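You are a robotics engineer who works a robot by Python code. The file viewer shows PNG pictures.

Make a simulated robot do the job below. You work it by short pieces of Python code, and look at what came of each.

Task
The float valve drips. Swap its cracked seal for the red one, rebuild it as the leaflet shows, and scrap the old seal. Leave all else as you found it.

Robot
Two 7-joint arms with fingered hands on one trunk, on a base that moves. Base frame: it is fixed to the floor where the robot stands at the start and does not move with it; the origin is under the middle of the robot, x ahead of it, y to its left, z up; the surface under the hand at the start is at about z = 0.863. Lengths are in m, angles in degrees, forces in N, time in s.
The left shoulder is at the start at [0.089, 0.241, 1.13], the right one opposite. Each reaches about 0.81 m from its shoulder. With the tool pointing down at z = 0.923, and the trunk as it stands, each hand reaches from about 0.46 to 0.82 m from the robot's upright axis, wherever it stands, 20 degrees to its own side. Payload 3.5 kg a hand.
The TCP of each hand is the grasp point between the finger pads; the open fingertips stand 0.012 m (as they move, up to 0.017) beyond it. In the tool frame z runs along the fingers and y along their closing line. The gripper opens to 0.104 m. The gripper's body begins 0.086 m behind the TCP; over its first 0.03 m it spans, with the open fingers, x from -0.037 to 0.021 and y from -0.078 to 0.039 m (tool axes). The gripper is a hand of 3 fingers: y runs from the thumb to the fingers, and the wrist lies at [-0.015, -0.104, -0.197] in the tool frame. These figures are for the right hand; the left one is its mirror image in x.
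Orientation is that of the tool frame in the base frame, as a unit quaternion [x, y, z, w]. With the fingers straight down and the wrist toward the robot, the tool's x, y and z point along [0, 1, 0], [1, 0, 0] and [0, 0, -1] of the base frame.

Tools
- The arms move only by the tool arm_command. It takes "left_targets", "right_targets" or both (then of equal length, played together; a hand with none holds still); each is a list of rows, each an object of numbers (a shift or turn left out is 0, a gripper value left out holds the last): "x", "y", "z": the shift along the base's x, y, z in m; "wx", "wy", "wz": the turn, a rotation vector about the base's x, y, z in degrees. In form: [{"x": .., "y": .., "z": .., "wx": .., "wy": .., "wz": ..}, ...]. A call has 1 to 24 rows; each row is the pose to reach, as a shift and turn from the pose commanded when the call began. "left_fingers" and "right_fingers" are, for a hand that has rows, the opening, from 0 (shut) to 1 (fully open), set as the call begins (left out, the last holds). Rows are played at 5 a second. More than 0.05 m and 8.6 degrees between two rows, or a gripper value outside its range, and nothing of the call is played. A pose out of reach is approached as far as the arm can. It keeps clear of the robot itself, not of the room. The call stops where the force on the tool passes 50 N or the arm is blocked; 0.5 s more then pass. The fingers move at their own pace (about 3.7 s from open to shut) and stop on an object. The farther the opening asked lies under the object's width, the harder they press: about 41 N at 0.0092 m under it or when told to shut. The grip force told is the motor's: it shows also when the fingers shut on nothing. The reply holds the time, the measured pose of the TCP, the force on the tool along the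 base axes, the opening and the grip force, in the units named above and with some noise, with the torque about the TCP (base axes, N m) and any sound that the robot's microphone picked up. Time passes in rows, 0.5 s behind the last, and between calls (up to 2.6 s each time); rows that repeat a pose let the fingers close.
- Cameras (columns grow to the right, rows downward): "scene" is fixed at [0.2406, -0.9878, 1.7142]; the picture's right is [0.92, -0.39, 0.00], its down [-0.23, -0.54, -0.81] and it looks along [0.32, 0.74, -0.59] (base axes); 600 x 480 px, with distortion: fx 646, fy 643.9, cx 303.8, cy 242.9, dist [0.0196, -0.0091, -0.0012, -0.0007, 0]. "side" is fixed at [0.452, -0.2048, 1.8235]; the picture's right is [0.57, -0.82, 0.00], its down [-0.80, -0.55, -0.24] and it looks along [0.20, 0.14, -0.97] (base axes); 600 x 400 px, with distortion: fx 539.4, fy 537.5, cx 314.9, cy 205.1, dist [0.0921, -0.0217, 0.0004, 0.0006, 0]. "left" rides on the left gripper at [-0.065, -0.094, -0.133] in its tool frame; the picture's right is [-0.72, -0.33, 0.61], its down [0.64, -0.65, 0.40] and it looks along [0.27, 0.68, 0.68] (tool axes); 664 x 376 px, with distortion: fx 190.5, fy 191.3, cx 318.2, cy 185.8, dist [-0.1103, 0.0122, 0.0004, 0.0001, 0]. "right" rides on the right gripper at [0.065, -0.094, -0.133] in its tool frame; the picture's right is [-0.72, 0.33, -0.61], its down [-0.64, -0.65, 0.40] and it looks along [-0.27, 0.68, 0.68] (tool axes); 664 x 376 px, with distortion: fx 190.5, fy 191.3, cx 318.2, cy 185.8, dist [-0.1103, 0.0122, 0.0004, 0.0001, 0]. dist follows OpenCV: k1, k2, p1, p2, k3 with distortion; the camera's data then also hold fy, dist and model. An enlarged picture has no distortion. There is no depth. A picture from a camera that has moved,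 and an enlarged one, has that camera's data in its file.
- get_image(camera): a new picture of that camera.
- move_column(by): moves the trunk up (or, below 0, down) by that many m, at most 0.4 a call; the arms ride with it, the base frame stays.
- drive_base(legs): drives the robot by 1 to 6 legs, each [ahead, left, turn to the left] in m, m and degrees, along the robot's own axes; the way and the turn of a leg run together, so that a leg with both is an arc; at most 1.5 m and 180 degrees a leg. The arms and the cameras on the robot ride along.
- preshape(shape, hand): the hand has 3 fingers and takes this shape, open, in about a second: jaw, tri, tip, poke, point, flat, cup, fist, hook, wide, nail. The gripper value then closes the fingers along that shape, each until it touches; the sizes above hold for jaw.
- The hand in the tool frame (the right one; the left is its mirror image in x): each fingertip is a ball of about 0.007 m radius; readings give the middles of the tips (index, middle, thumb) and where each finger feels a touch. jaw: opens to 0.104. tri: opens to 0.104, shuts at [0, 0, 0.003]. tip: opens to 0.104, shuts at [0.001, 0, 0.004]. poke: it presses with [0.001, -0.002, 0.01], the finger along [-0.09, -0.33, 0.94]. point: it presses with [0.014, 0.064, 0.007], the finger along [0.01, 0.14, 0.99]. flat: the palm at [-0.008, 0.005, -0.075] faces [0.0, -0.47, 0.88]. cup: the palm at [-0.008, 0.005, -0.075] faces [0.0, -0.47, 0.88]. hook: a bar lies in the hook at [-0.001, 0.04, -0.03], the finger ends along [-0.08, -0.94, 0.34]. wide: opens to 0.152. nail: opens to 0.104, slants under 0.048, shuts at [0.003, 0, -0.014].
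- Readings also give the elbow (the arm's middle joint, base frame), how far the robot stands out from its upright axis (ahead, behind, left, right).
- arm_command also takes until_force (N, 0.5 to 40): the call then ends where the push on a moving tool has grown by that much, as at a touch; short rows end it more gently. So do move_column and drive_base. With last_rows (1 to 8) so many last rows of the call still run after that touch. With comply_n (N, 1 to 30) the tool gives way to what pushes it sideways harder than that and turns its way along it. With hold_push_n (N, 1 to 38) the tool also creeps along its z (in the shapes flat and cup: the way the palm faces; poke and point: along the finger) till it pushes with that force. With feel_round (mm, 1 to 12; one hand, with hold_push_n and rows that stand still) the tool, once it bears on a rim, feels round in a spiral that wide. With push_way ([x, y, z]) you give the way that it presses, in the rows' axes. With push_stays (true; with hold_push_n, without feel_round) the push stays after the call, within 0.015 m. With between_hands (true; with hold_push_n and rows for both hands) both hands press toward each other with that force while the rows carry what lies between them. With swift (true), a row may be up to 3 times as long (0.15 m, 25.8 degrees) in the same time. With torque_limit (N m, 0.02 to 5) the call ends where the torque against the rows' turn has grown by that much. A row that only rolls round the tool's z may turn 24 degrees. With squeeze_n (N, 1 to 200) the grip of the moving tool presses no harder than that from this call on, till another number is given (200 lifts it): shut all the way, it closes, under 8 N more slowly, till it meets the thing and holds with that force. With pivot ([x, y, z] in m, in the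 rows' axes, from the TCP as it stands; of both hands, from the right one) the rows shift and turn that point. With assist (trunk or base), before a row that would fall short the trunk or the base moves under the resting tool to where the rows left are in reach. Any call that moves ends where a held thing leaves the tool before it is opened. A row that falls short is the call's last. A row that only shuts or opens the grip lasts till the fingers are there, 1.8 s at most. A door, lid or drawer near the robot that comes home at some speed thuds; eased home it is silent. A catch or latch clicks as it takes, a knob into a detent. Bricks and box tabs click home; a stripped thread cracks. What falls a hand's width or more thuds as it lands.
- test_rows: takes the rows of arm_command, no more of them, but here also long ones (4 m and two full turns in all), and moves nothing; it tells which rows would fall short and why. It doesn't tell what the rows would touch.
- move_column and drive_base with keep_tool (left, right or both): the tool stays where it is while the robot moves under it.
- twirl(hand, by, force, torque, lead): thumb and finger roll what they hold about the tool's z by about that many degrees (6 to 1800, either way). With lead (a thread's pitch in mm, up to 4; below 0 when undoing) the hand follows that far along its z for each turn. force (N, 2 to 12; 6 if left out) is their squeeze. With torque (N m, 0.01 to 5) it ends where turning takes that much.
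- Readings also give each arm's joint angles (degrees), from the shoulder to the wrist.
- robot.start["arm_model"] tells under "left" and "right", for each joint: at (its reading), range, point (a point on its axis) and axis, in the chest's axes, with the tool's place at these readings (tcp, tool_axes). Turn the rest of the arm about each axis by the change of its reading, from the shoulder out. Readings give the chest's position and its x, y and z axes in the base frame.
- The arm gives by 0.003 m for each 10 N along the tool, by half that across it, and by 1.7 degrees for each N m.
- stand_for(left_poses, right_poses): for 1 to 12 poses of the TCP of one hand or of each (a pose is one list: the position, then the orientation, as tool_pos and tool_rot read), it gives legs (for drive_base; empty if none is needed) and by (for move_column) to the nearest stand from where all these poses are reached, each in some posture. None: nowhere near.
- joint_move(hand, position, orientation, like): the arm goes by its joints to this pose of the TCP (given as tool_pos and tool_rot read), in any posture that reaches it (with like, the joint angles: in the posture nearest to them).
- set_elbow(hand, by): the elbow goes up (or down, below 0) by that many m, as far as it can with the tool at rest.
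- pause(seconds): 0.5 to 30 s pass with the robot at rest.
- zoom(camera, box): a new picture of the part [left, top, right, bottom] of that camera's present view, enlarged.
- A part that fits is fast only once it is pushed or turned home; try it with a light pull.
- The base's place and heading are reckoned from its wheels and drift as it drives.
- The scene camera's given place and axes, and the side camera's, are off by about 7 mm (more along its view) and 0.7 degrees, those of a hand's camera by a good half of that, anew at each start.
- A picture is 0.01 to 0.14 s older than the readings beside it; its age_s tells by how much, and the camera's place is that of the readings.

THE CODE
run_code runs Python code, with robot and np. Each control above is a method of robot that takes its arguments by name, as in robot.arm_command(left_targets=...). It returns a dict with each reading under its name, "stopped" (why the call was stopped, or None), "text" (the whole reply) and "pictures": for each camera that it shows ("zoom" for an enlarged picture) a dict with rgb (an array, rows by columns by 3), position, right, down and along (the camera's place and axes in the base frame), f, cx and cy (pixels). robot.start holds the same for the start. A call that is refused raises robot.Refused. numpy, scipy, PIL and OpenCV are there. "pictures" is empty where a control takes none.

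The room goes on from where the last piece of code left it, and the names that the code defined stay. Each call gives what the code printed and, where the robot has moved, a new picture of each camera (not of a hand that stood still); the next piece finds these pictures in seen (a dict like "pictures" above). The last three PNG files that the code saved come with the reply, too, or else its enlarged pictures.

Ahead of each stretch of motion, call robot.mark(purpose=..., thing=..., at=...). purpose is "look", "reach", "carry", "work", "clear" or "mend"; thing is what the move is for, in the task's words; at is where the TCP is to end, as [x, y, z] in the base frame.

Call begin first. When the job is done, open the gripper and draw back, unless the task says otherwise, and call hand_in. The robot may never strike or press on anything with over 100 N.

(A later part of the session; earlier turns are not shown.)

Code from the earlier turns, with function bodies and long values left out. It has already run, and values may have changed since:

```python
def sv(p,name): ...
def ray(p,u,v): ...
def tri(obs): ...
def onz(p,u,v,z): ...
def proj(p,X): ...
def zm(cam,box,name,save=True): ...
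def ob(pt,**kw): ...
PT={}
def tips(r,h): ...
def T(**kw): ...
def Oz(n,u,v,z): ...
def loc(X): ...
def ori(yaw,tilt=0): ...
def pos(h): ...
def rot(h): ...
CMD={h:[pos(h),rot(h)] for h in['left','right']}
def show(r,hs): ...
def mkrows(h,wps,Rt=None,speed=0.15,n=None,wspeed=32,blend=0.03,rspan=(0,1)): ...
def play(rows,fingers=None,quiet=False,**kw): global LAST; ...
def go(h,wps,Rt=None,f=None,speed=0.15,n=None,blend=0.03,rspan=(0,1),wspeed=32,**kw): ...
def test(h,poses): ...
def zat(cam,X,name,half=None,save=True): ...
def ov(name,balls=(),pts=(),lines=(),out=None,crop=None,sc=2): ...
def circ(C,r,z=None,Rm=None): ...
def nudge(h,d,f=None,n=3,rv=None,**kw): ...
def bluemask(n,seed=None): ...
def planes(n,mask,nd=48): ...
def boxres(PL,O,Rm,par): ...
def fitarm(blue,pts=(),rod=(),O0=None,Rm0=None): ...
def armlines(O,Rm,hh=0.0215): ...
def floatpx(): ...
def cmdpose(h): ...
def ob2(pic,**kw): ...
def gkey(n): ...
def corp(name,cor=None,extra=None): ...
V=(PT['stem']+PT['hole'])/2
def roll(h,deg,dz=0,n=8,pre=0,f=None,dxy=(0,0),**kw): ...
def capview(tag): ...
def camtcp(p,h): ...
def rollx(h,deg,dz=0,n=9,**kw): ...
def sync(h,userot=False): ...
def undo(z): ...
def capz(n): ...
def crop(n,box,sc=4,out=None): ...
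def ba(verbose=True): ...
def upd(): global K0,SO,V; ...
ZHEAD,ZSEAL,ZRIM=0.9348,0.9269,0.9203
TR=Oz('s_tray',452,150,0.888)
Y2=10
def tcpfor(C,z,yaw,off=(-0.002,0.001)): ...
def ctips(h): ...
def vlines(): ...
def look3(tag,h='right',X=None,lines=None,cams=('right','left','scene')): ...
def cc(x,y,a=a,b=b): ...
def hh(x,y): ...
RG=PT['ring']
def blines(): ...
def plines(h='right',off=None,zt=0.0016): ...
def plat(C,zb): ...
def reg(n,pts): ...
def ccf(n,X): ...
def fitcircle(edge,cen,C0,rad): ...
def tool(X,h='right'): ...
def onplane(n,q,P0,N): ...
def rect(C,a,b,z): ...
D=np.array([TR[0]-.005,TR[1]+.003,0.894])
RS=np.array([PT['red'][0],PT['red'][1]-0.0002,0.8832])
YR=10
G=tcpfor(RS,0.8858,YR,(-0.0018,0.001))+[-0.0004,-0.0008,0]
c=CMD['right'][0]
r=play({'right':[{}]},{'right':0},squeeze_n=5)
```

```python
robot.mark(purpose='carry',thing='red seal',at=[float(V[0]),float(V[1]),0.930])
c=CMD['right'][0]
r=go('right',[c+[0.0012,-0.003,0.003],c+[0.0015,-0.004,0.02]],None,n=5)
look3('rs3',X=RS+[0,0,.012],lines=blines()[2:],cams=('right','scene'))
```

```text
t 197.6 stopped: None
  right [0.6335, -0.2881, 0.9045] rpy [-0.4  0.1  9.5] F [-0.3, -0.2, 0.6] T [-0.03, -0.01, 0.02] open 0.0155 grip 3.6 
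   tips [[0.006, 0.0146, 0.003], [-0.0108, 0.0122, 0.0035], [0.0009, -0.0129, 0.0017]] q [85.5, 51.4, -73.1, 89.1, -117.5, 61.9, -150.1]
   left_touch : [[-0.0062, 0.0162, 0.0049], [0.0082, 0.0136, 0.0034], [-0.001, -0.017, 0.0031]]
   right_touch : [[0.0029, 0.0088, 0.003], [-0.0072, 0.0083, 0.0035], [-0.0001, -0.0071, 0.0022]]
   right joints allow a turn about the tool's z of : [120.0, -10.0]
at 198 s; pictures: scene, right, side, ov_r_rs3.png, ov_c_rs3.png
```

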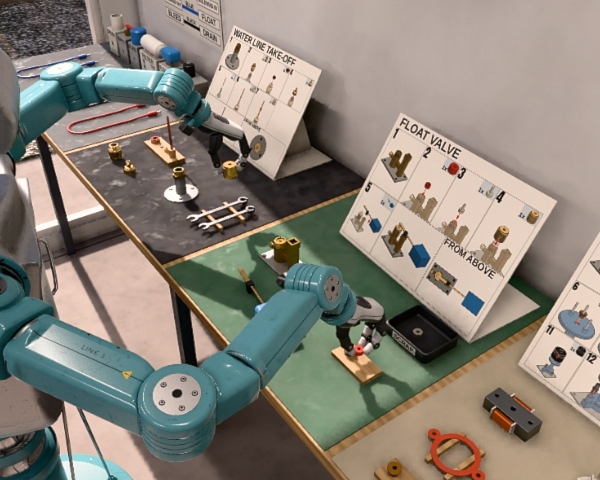

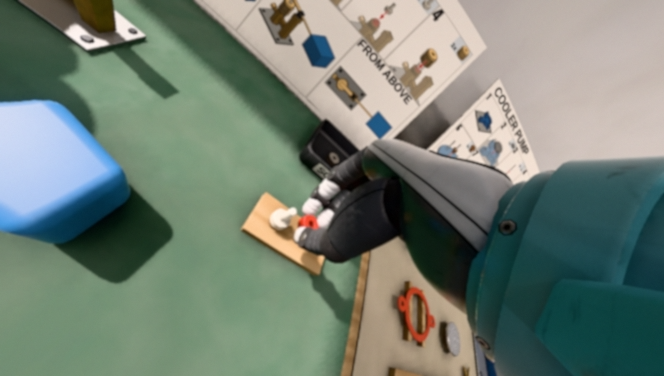

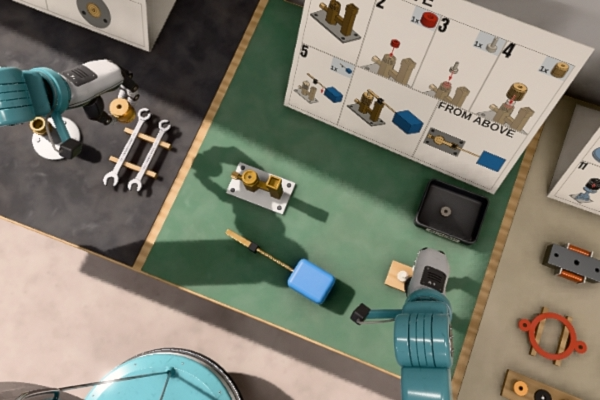

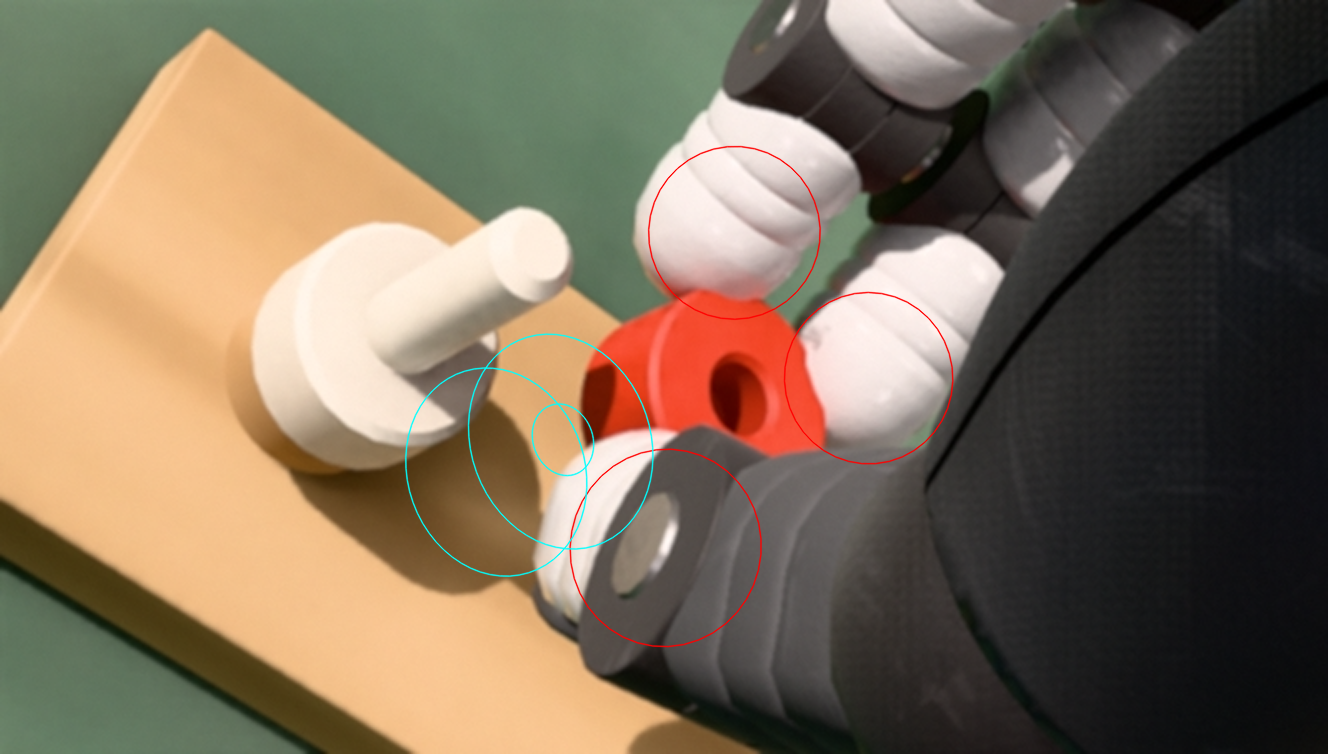

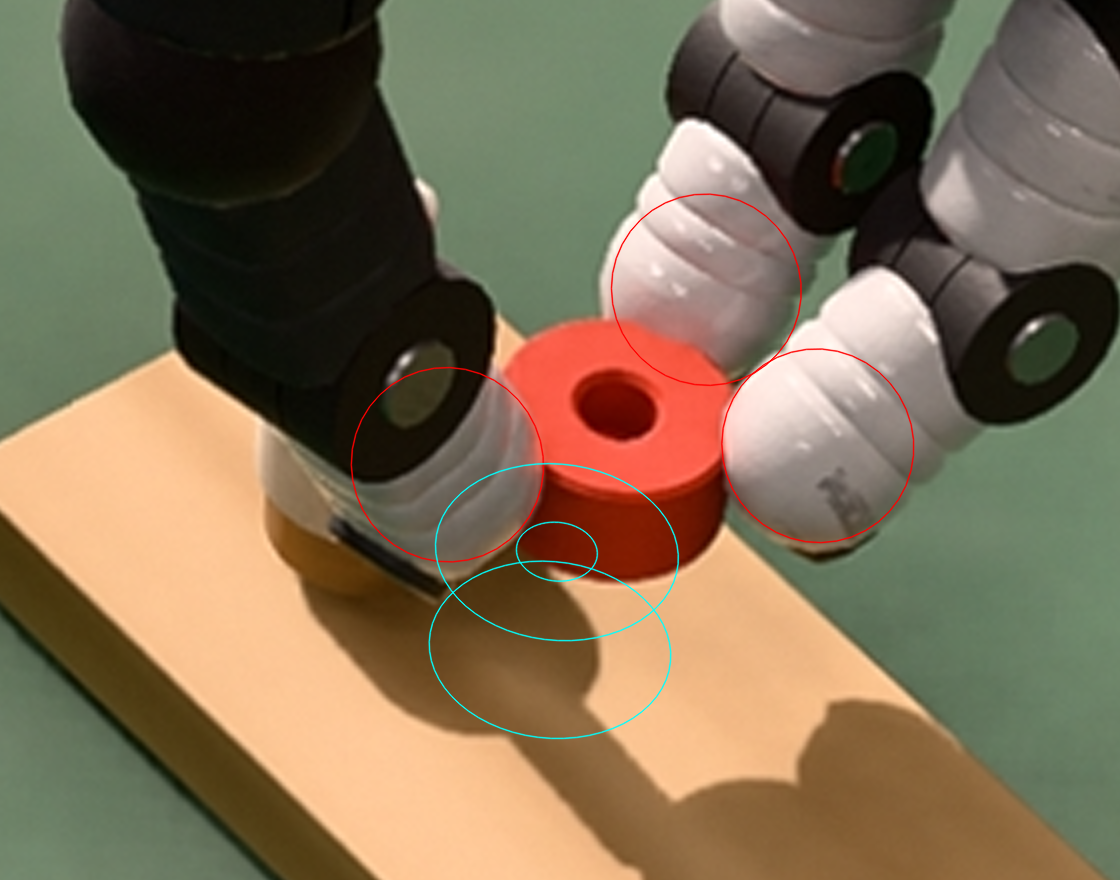

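```python
G=tcpfor(V,0.9345,Y2,(-0.001,0.0012))+[-0.0004,-0.0008,0]
c=CMD['right'][0]
r=go('right',[c+[0,0,0.07],[G[0],G[1],0.985],G],ori(Y2),speed=0.135,blend=0.03)
def sl(zb): return [circ(V,.0089,zb),circ(V,.0089,zb+.0094),circ(V,.003,zb+.0094)]
look3('rs4',X=V+[0,0,-.008],lines=vlines()[3:]+sl(.9235))
```

```text
t 202.4 stopped: None
  right [0.6164, 0.0451, 0.9324] rpy [ 0.   0.  10.1] F [-0.5, 0.4, -0.8] T [-0.01, -0.01, 0.02] open 0.0139 grip 3.8 
   tips [[0.006, 0.0146, 0.003], [-0.0108, 0.0122, 0.0035], [0.0011, -0.0128, 0.0027]] q [94.9, 4.5, -81.5, 74.2, -129.9, 76.9, -119.2]
   left_touch : [[-0.006, 0.0159, 0.005], [0.0081, 0.0137, 0.0035], [-0.0015, -0.017, 0.0029]]
   right_touch : [[0.0026, 0.0092, 0.0034], [-0.0067, 0.0076, 0.0039], [-0.0005, -0.008, 0.0036]]
   right joints allow a turn about the tool's z of : [60.0, -40.0]
at 202 s; pictures: scene, right, side, ov_r_rs4.png, ov_l_rs4.png, ov_c_rs4.png
```

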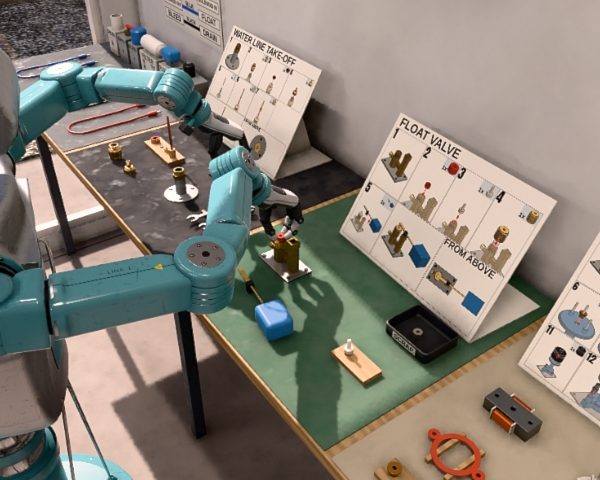

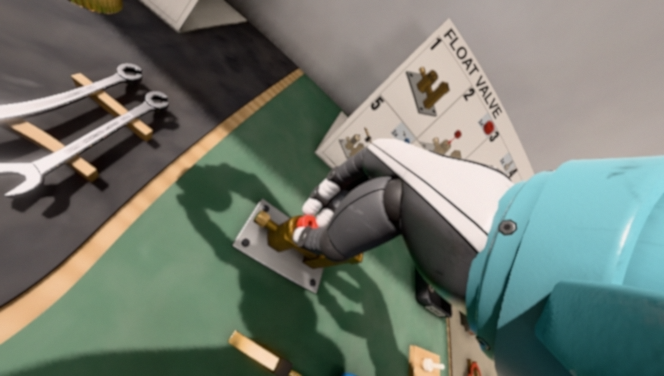

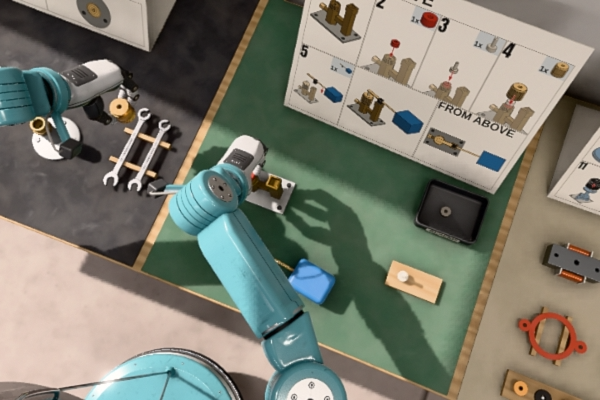

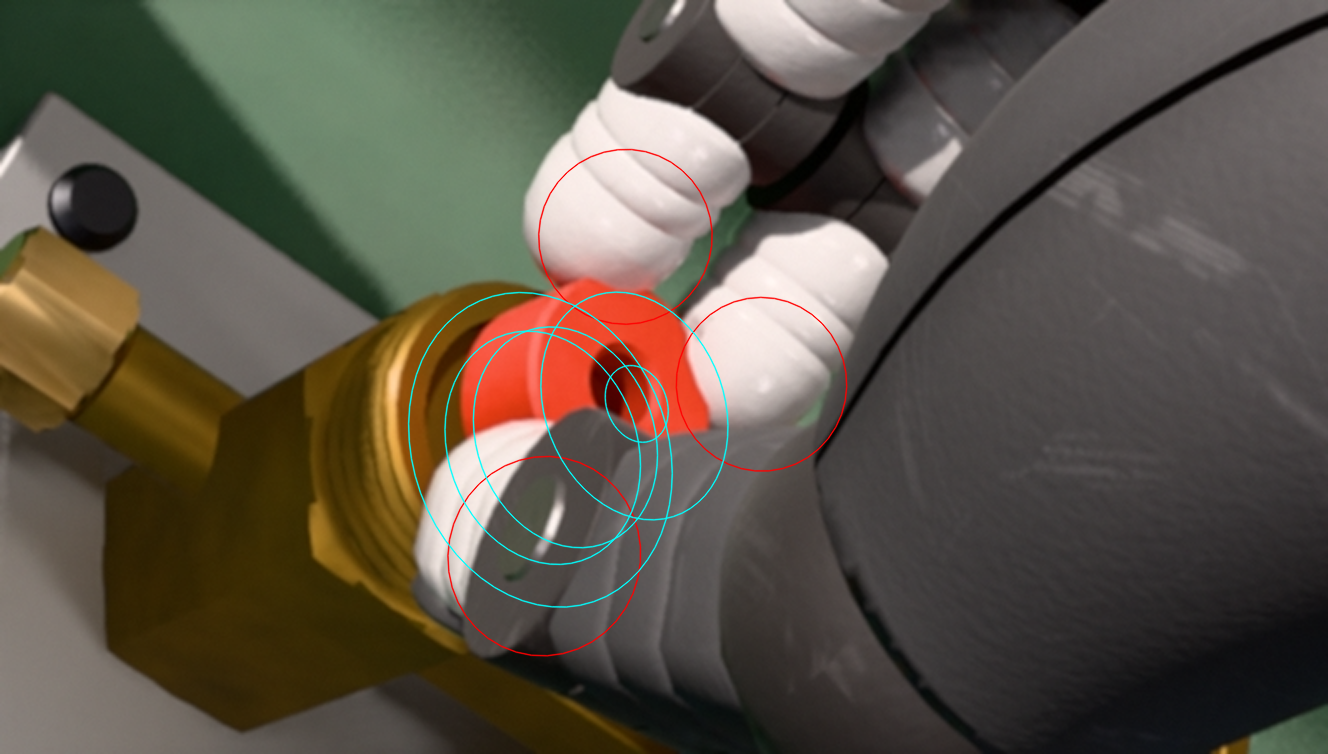

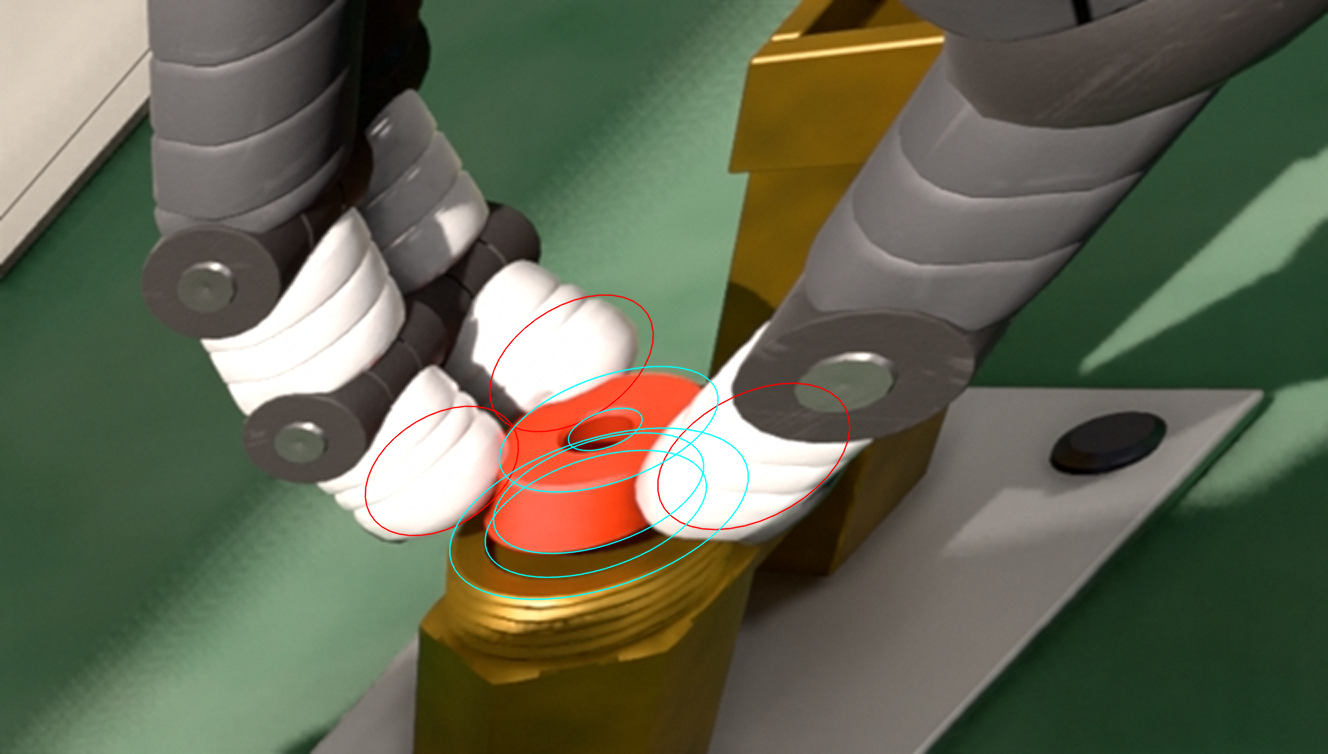

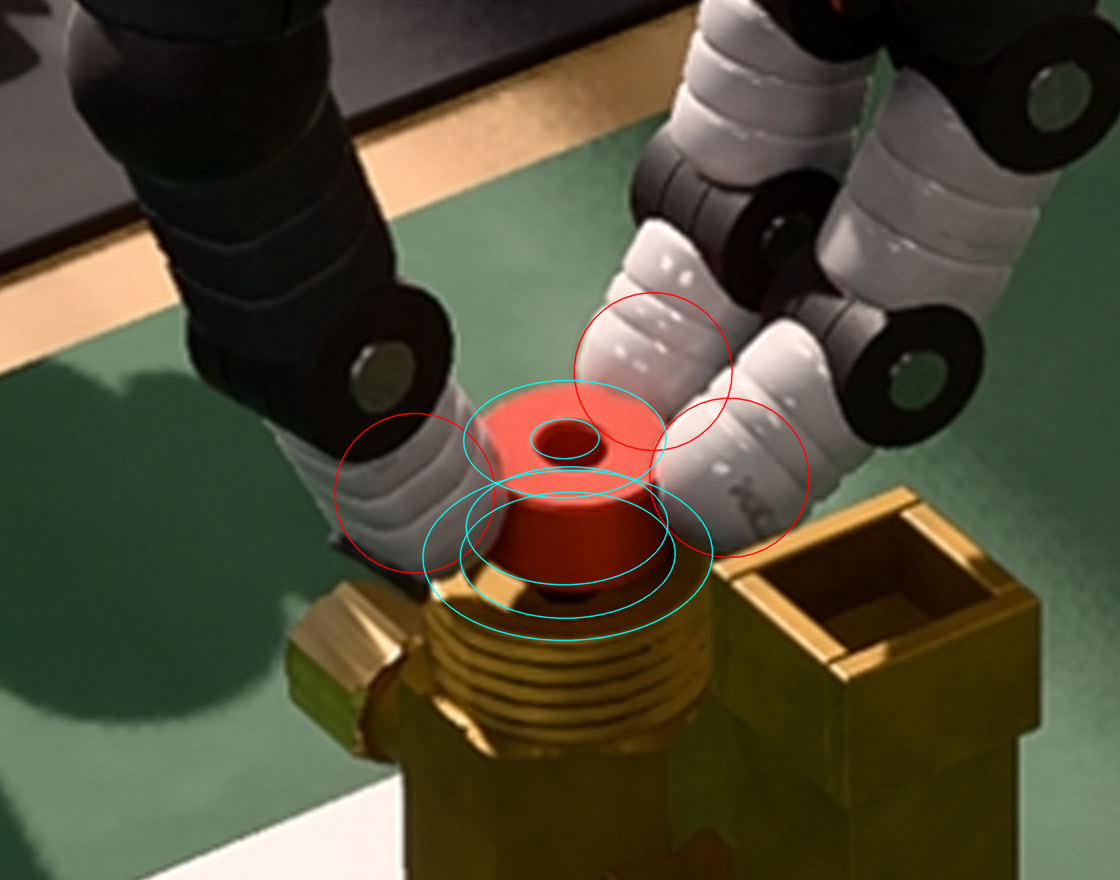

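```python
reg('r_rs4',[('sc4',hh(96,204)),('p4',hh(50,91))])
reg('r_o1',[('sc4',hh(90,202)),('p4',hh(44,88)),('sealtop',hh(581,411))]);reg('l_o1',[('sc2',hh(1109,438)),('p2',hh(1261,391)),('so4',hh(752,61)),('sealtop',hh(599,471))])
# more fixed marks on the valve body, from the registered earlier views
HX=T(r_o1=hh(240,735),r_n1=hh(257,731),r_p4=hh(247,723));print(HX)
PT['hx']=onz(corp('r_o1'),*hh(240,735),PT['p1'][2]);PT['hx2']=onz(corp('r_o1'),*hh(313,510),0.9105)
reg('r_rs4',[('sc4',hh(96,204)),('p4',hh(50,91)),('hx',hh(243,732)),('hx2',hh(310,506))])
reg('l_rs4',[('sc2',hh(1109,438)),('p2',hh(1261,391)),('so4',hh(752,61)),('sealtop',hh(599,471))])
cq=ccf('c_rs4',V+[0,0,-.008])
x=T(c_rs4=cq(569,445),r_rs4=hh(620,382),l_rs4=hh(598,433));print(x,(x[0]-PT['sealtop'])*1000)
x0=T(c_o1=cq(566,497),r_o1=hh(581,411),l_o1=hh(599,471));print(x0,(x[0]-x0[0])*1000)
ov('r_rs4',lines=vlines()[3:]+sl(.9228),crop=[150,100,420,300],sc=4)
```

```text
reg r_rs4 [0.8 1.1 0.6] [-0.08  0.07 -0.01] [-0.5 -0.3  0.5  0.3]
reg r_o1 [0.5 0.6 0.3] [-0.1  -0.01 -0.08] [-0.4 -0.3  0.3  0.5  0.1 -0.2]
reg l_o1 [-0.3  0.2 -0.6] [ 0.11 -0.02  0.03] [ 0.3 -0.6 -0.3  0.5  0.2 -0.3 -0.3  0.4]
(array([0.6047, 0.036 , 0.8725]), [0.2, 0.1, 0.2])
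reg r_rs4 [ 0.6  0.7 -0.4] [-0.15  0.16 -0.06] [-0.4 -0.5  0.6  0.3  0.4  0.5 -0.4 -0.3]
reg l_rs4 [-0.3  0.1 -0.6] [ 0.11 -0.02  0.03] [ 0.3 -0.6 -0.3  0.5  0.2 -0.3 -0.3  0.4]
(array([0.6179, 0.0457, 0.9322]), [0.3, 0.1, 0.2]) [ 0.5942 -0.047   5.3739]
(array([0.6174, 0.0456, 0.9266]), [0.1, 0.1, 0.1]) [0.5543 0.08   5.5323]
at 202 s; pictures: ov_r_rs4.png
```

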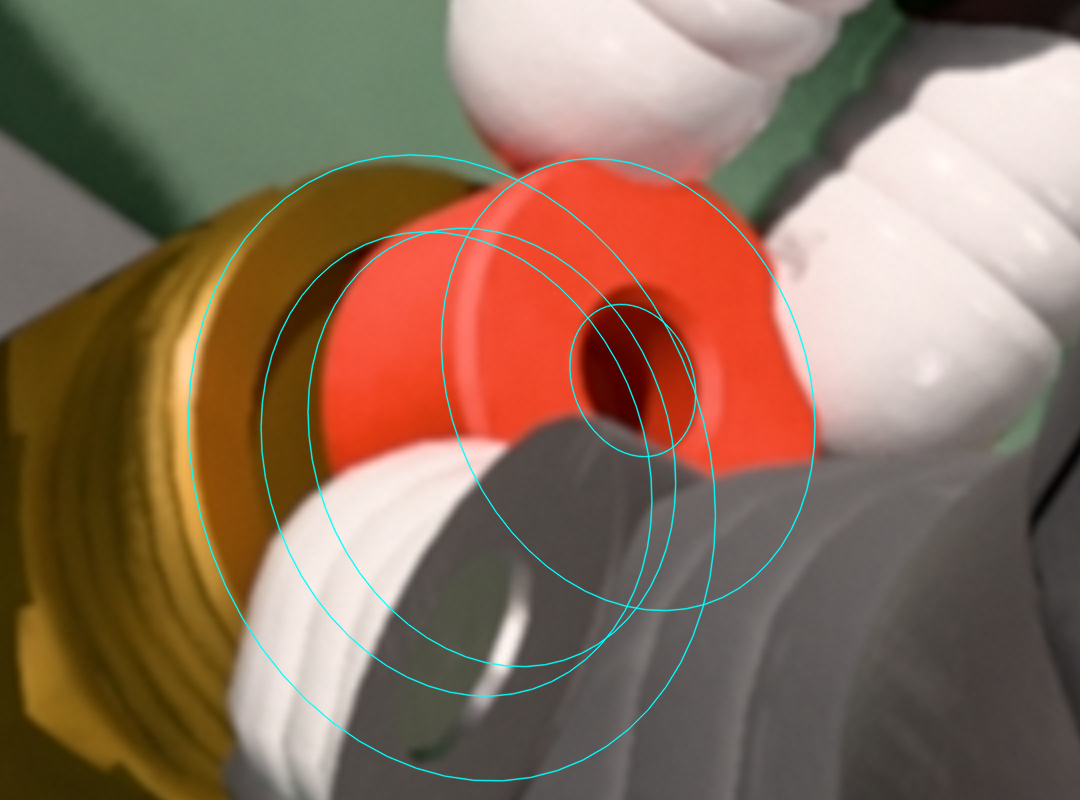

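```python
r=play({'right':[dict(x=-.0005,z=-.0008),dict(x=-.0006,z=-.002),dict(x=-.0006,z=-.0033),dict(x=-.0006,z=-.0046),dict(x=-.0006,z=-.0056)]},until_force=3)
if r['stopped']: CMD['right'][1]=ori(Y2);sync('right')
look3('rs5',X=V+[0,0,-.008],lines=vlines()[2:]+[circ(V,.003,ZSEAL)])
```

```text
t 204.1 stopped: stopped in row 5 (right hand): the force on the tool changed by as much as was asked; the commanded pose now lies on the row's line, as far along as the tool got
  right [0.6152, 0.0462, 0.9307] rpy [ 0.   0.  10.1] F [0.0, -0.2, 1.4] T [-0.01, -0.01, 0.0] open 0.013 grip 5.0 
   tips [[0.006, 0.0146, 0.003], [-0.0108, 0.0122, 0.0035], [0.0011, -0.0128, 0.0027]] q [94.7, 4.6, -81.7, 74.5, -130.2, 76.8, -118.9]
   left_touch : [[-0.0063, 0.0155, 0.0046], [0.0065, 0.0138, 0.0039], [-0.0006, -0.0173, 0.0041]]
   right_touch : [[0.0036, 0.0095, 0.0032], [-0.0073, 0.0081, 0.0052], [-0.0003, -0.0079, 0.0037]]
   right joints allow a turn about the tool's z of : [60.0, -40.0]
   stopped in row 5 (right hand) : the force on the tool changed by as much as was asked; the commanded pose now lies on the row's line, as far along as the tool got
sync right [0.6147 0.0451 0.9302] [ 1.6 -0.3 10.3] 0.35
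at 204 s; pictures: scene, side, ov_r_rs5.png, ov_l_rs5.png, ov_c_rs5.png
```

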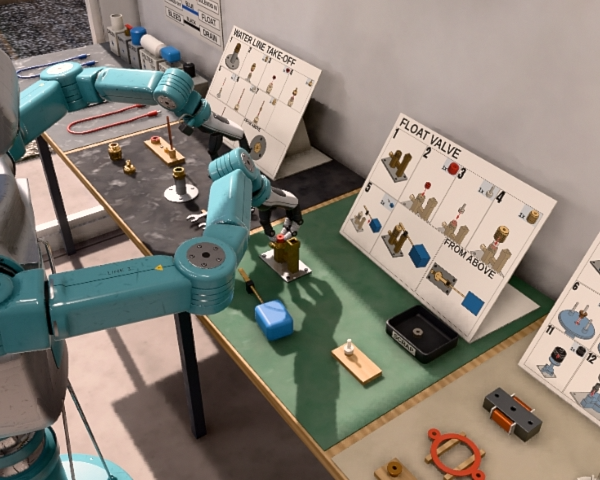

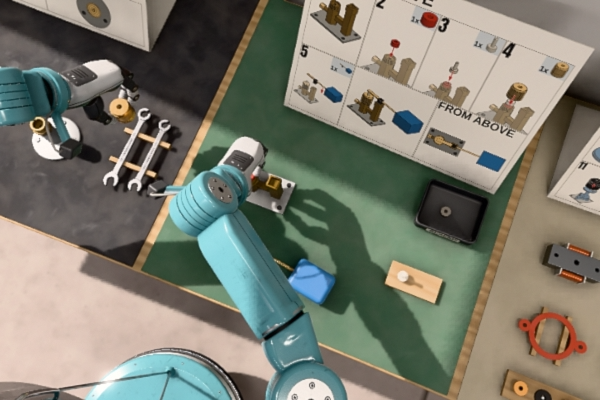

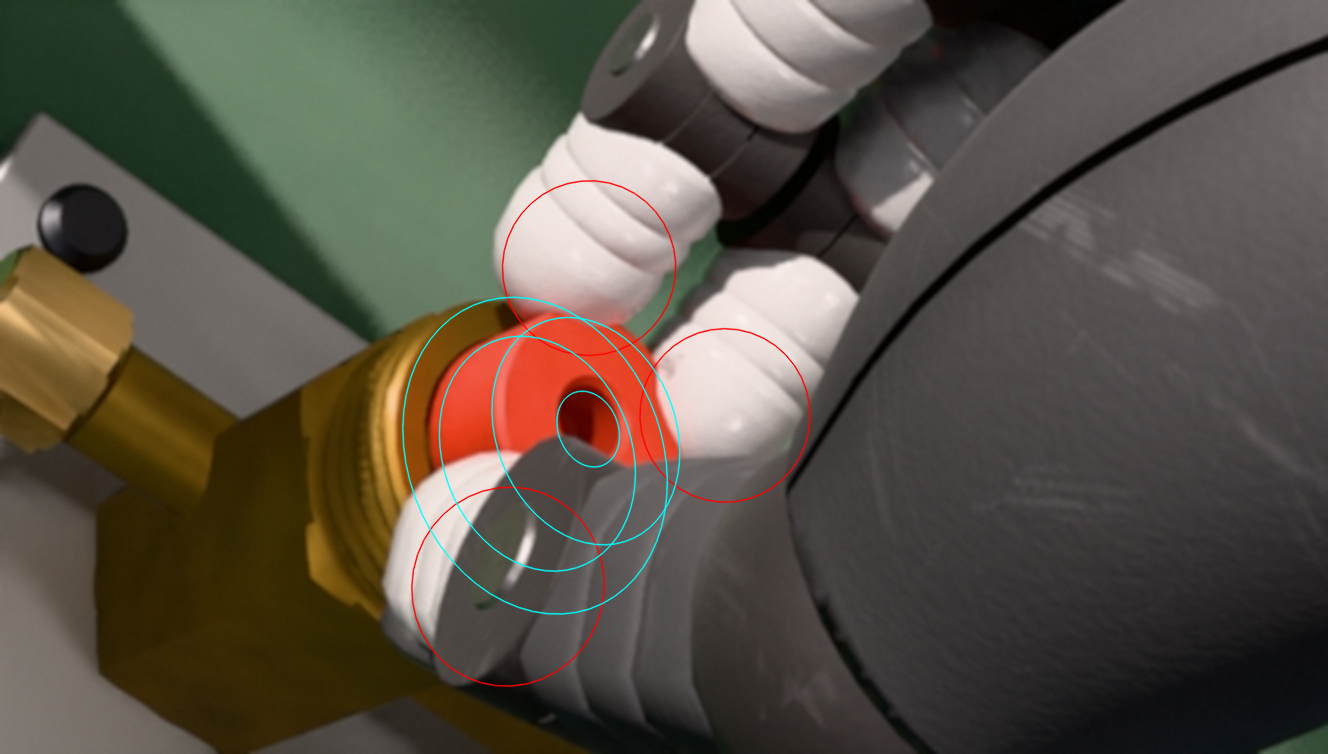

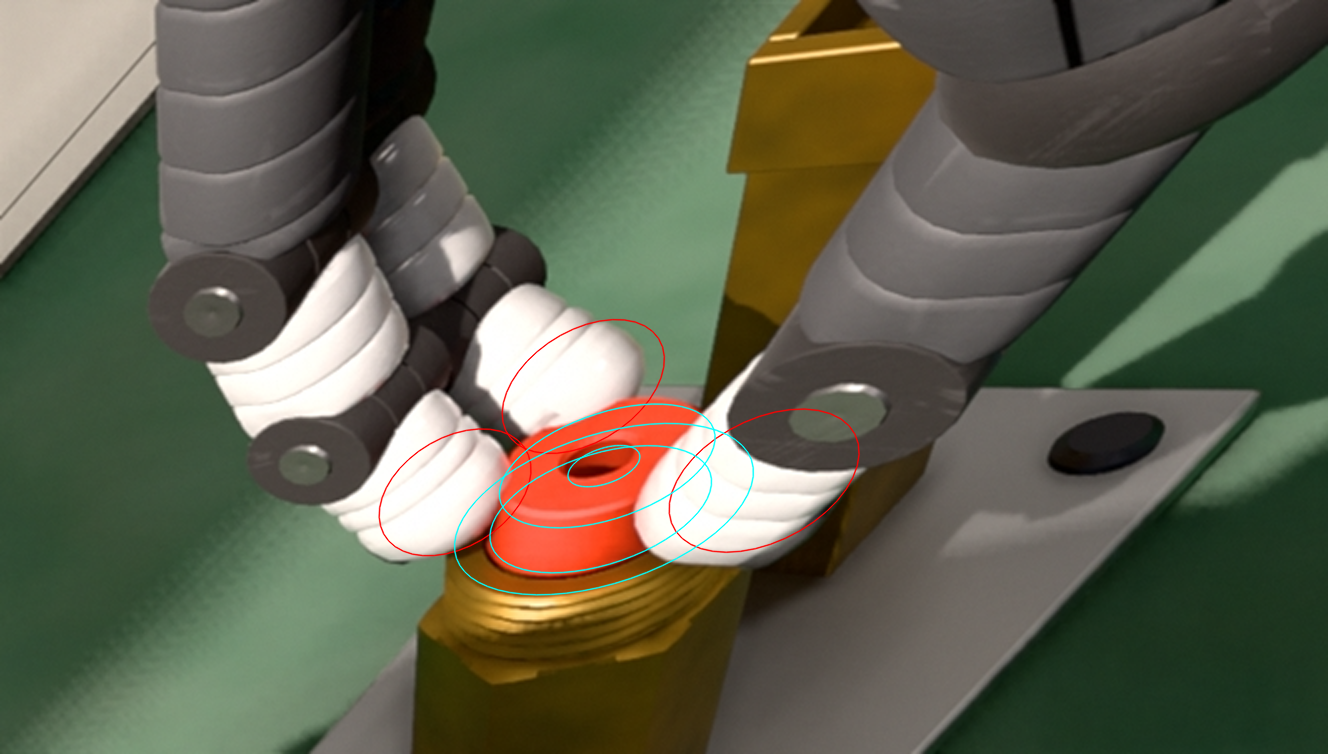

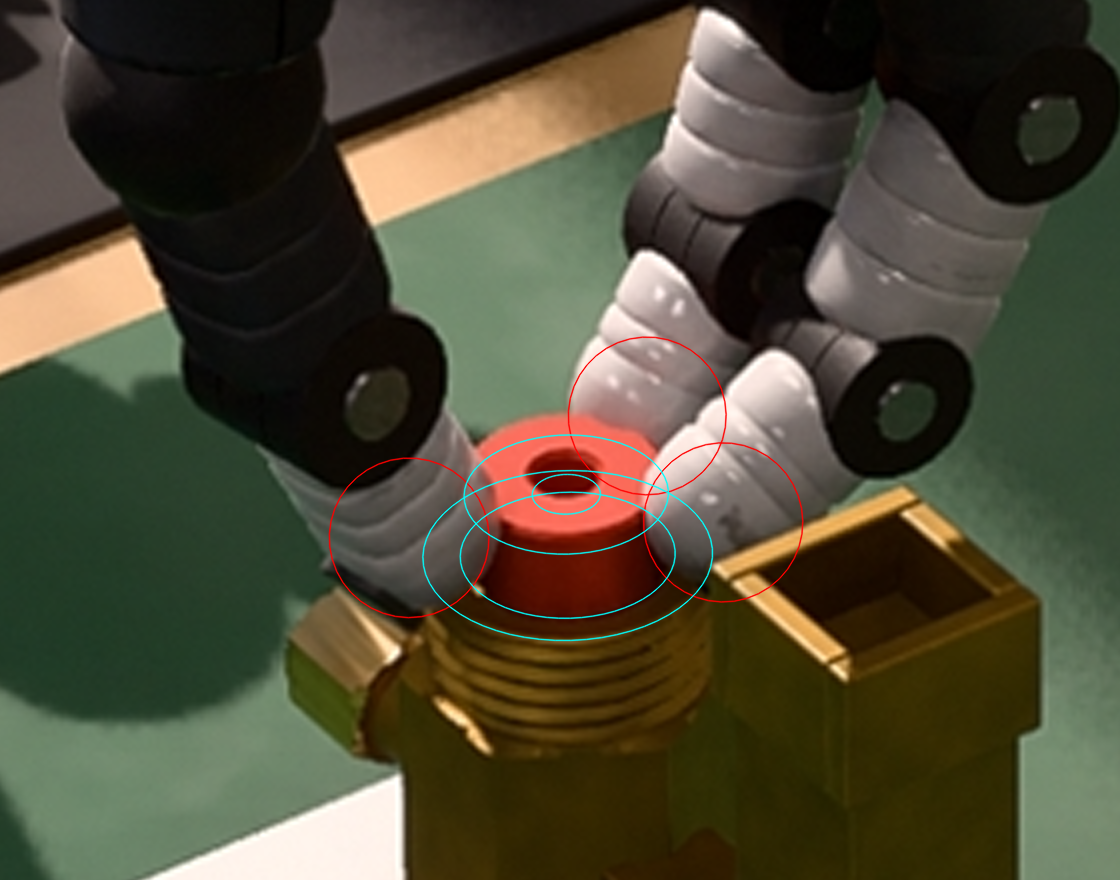

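```python
reg('r_rs5',[('sc4',hh(85,225)),('p4',hh(40,112)),('hx2',hh(307,525))])
reg('l_rs5',[('sc2',hh(1107,438)),('p2',hh(1259,391)),('so4',hh(750,61)),('sealtop',hh(597,471))])
x=T(c_rs5=cq(563,472),r_rs5=hh(588,416),l_rs5=hh(599,459));print(x,(x[0]-x0[0])*1000)
crop('r_rs5',[170,120,370,280],5);crop('l_rs5',[200,180,400,320],5);crop('c_rs5',[240,200,370,310],8)
```

```text
reg r_rs5 [ 0.8  0.2 -0.6] [ 0.03 -0.   -0.  ] [-0.1 -0.3 -0.   0.1  0.1  0.1]
reg l_rs5 [-0.2  0.1 -0.6] [ 0.1  -0.02  0.03] [ 0.3 -0.6 -0.3  0.5  0.2 -0.3 -0.2  0.4]
(array([0.6171, 0.0461, 0.929 ]), [0.1, 0.1, 0.1]) [-0.2455  0.4267  2.3222]
at 204 s; pictures: cr_r_rs5.png, cr_l_rs5.png, cr_c_rs5.png
```

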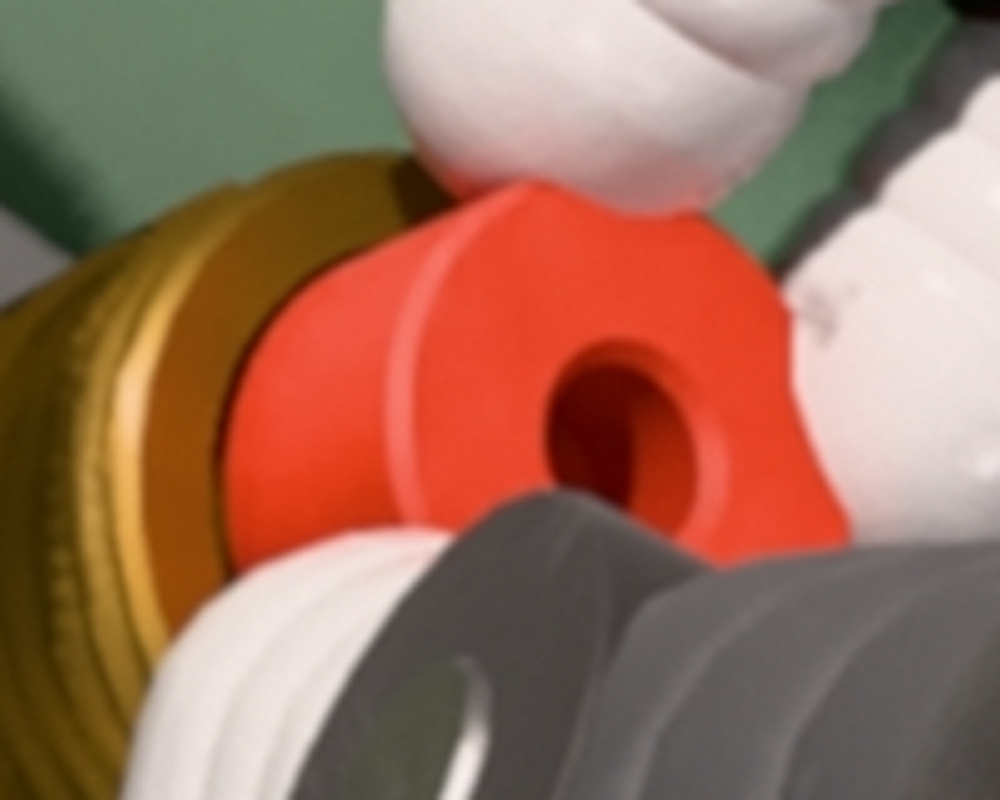

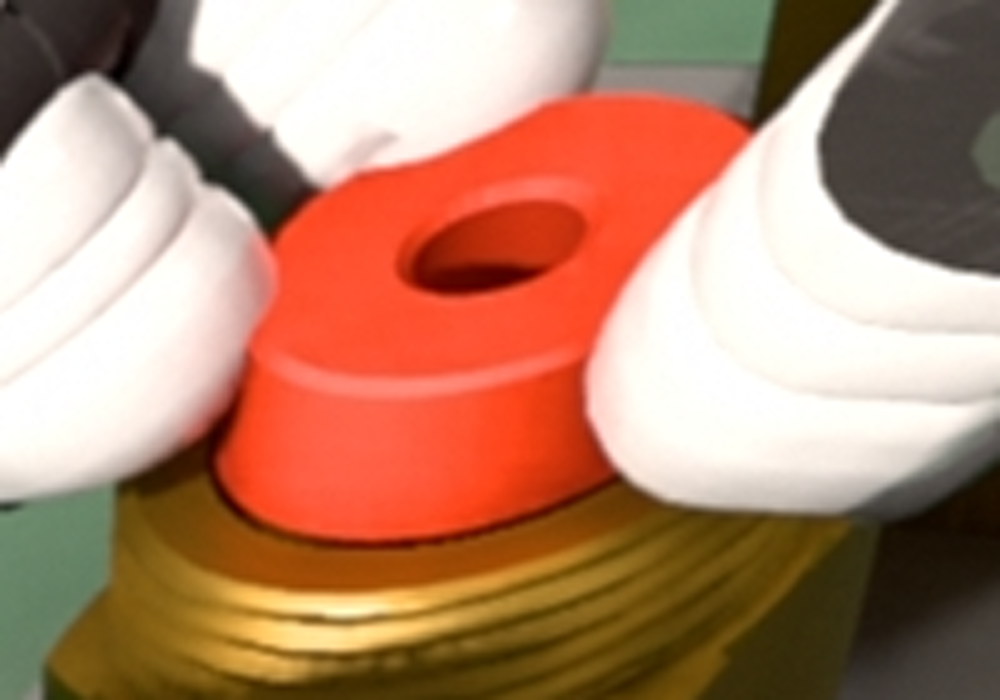

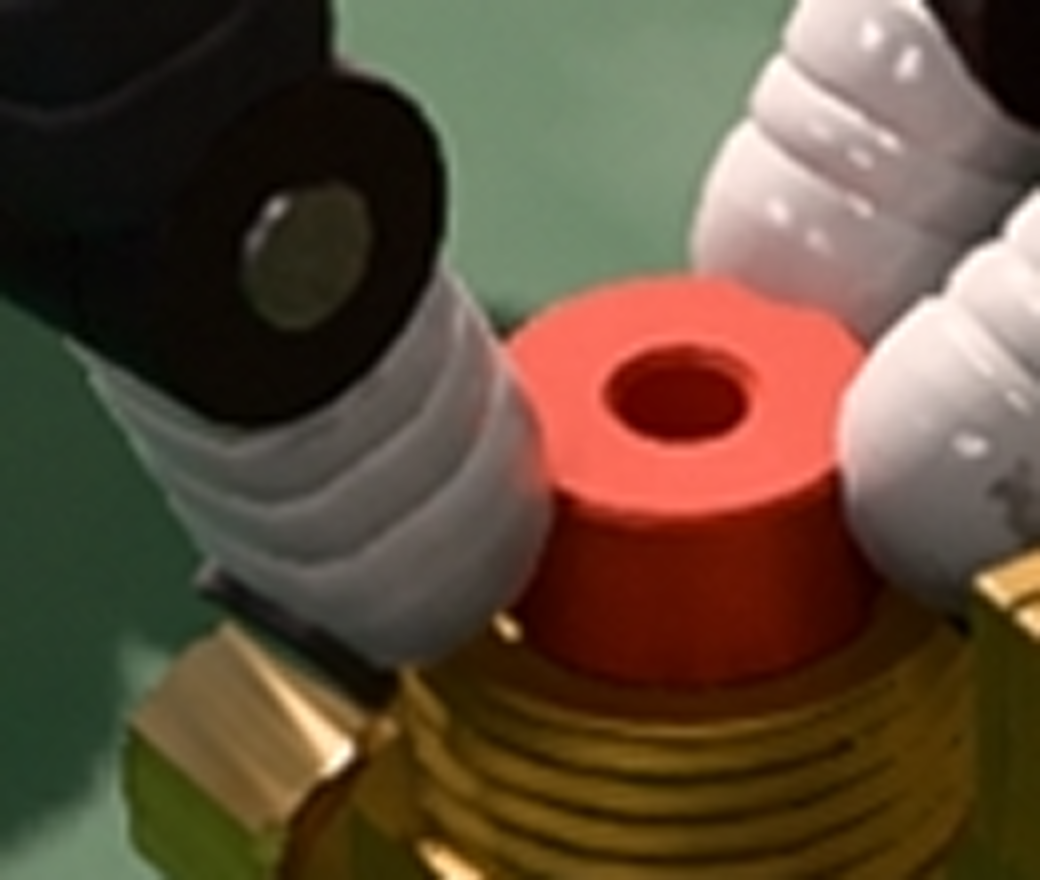

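```python
robot.mark(purpose='clear',thing='red seal',at=[float(x) for x in CMD['right'][0]])
r=play({'right':[dict(x=.0002,y=-.0003,z=-.0003)]*3},{'right':0.025})
look3('rs6',X=V+[0,0,-.008],lines=vlines()[2:]+[circ(V,.003,ZSEAL)])
```

```text
t 205.7 stopped: None
  right [0.6153, 0.0462, 0.9303] rpy [ 0.   0.  10.1] F [-0.4, 0.6, -0.1] T [-0.03, 0.01, -0.01] open 0.024 grip 0.1 
   tips [[0.0057, 0.0179, 0.0037], [-0.0115, 0.0197, 0.0042], [0.0007, -0.0197, 0.0024]] q [94.6, 4.6, -81.7, 74.5, -130.2, 76.8, -118.9]
   left_mean force : [0.16, -0.02, -1.11]
   left_touch : [[-0.0064, 0.0161, 0.005], [0.0068, 0.0142, 0.0039], [-0.0027, -0.0174, 0.0026]]
   right_mean force : [-0.41, 0.53, -0.12]
   right joints allow a turn about the tool's z of : [60.0, -40.0]
at 206 s; pictures: scene, right, side, ov_r_rs6.png, ov_l_rs6.png, ov_c_rs6.png
```

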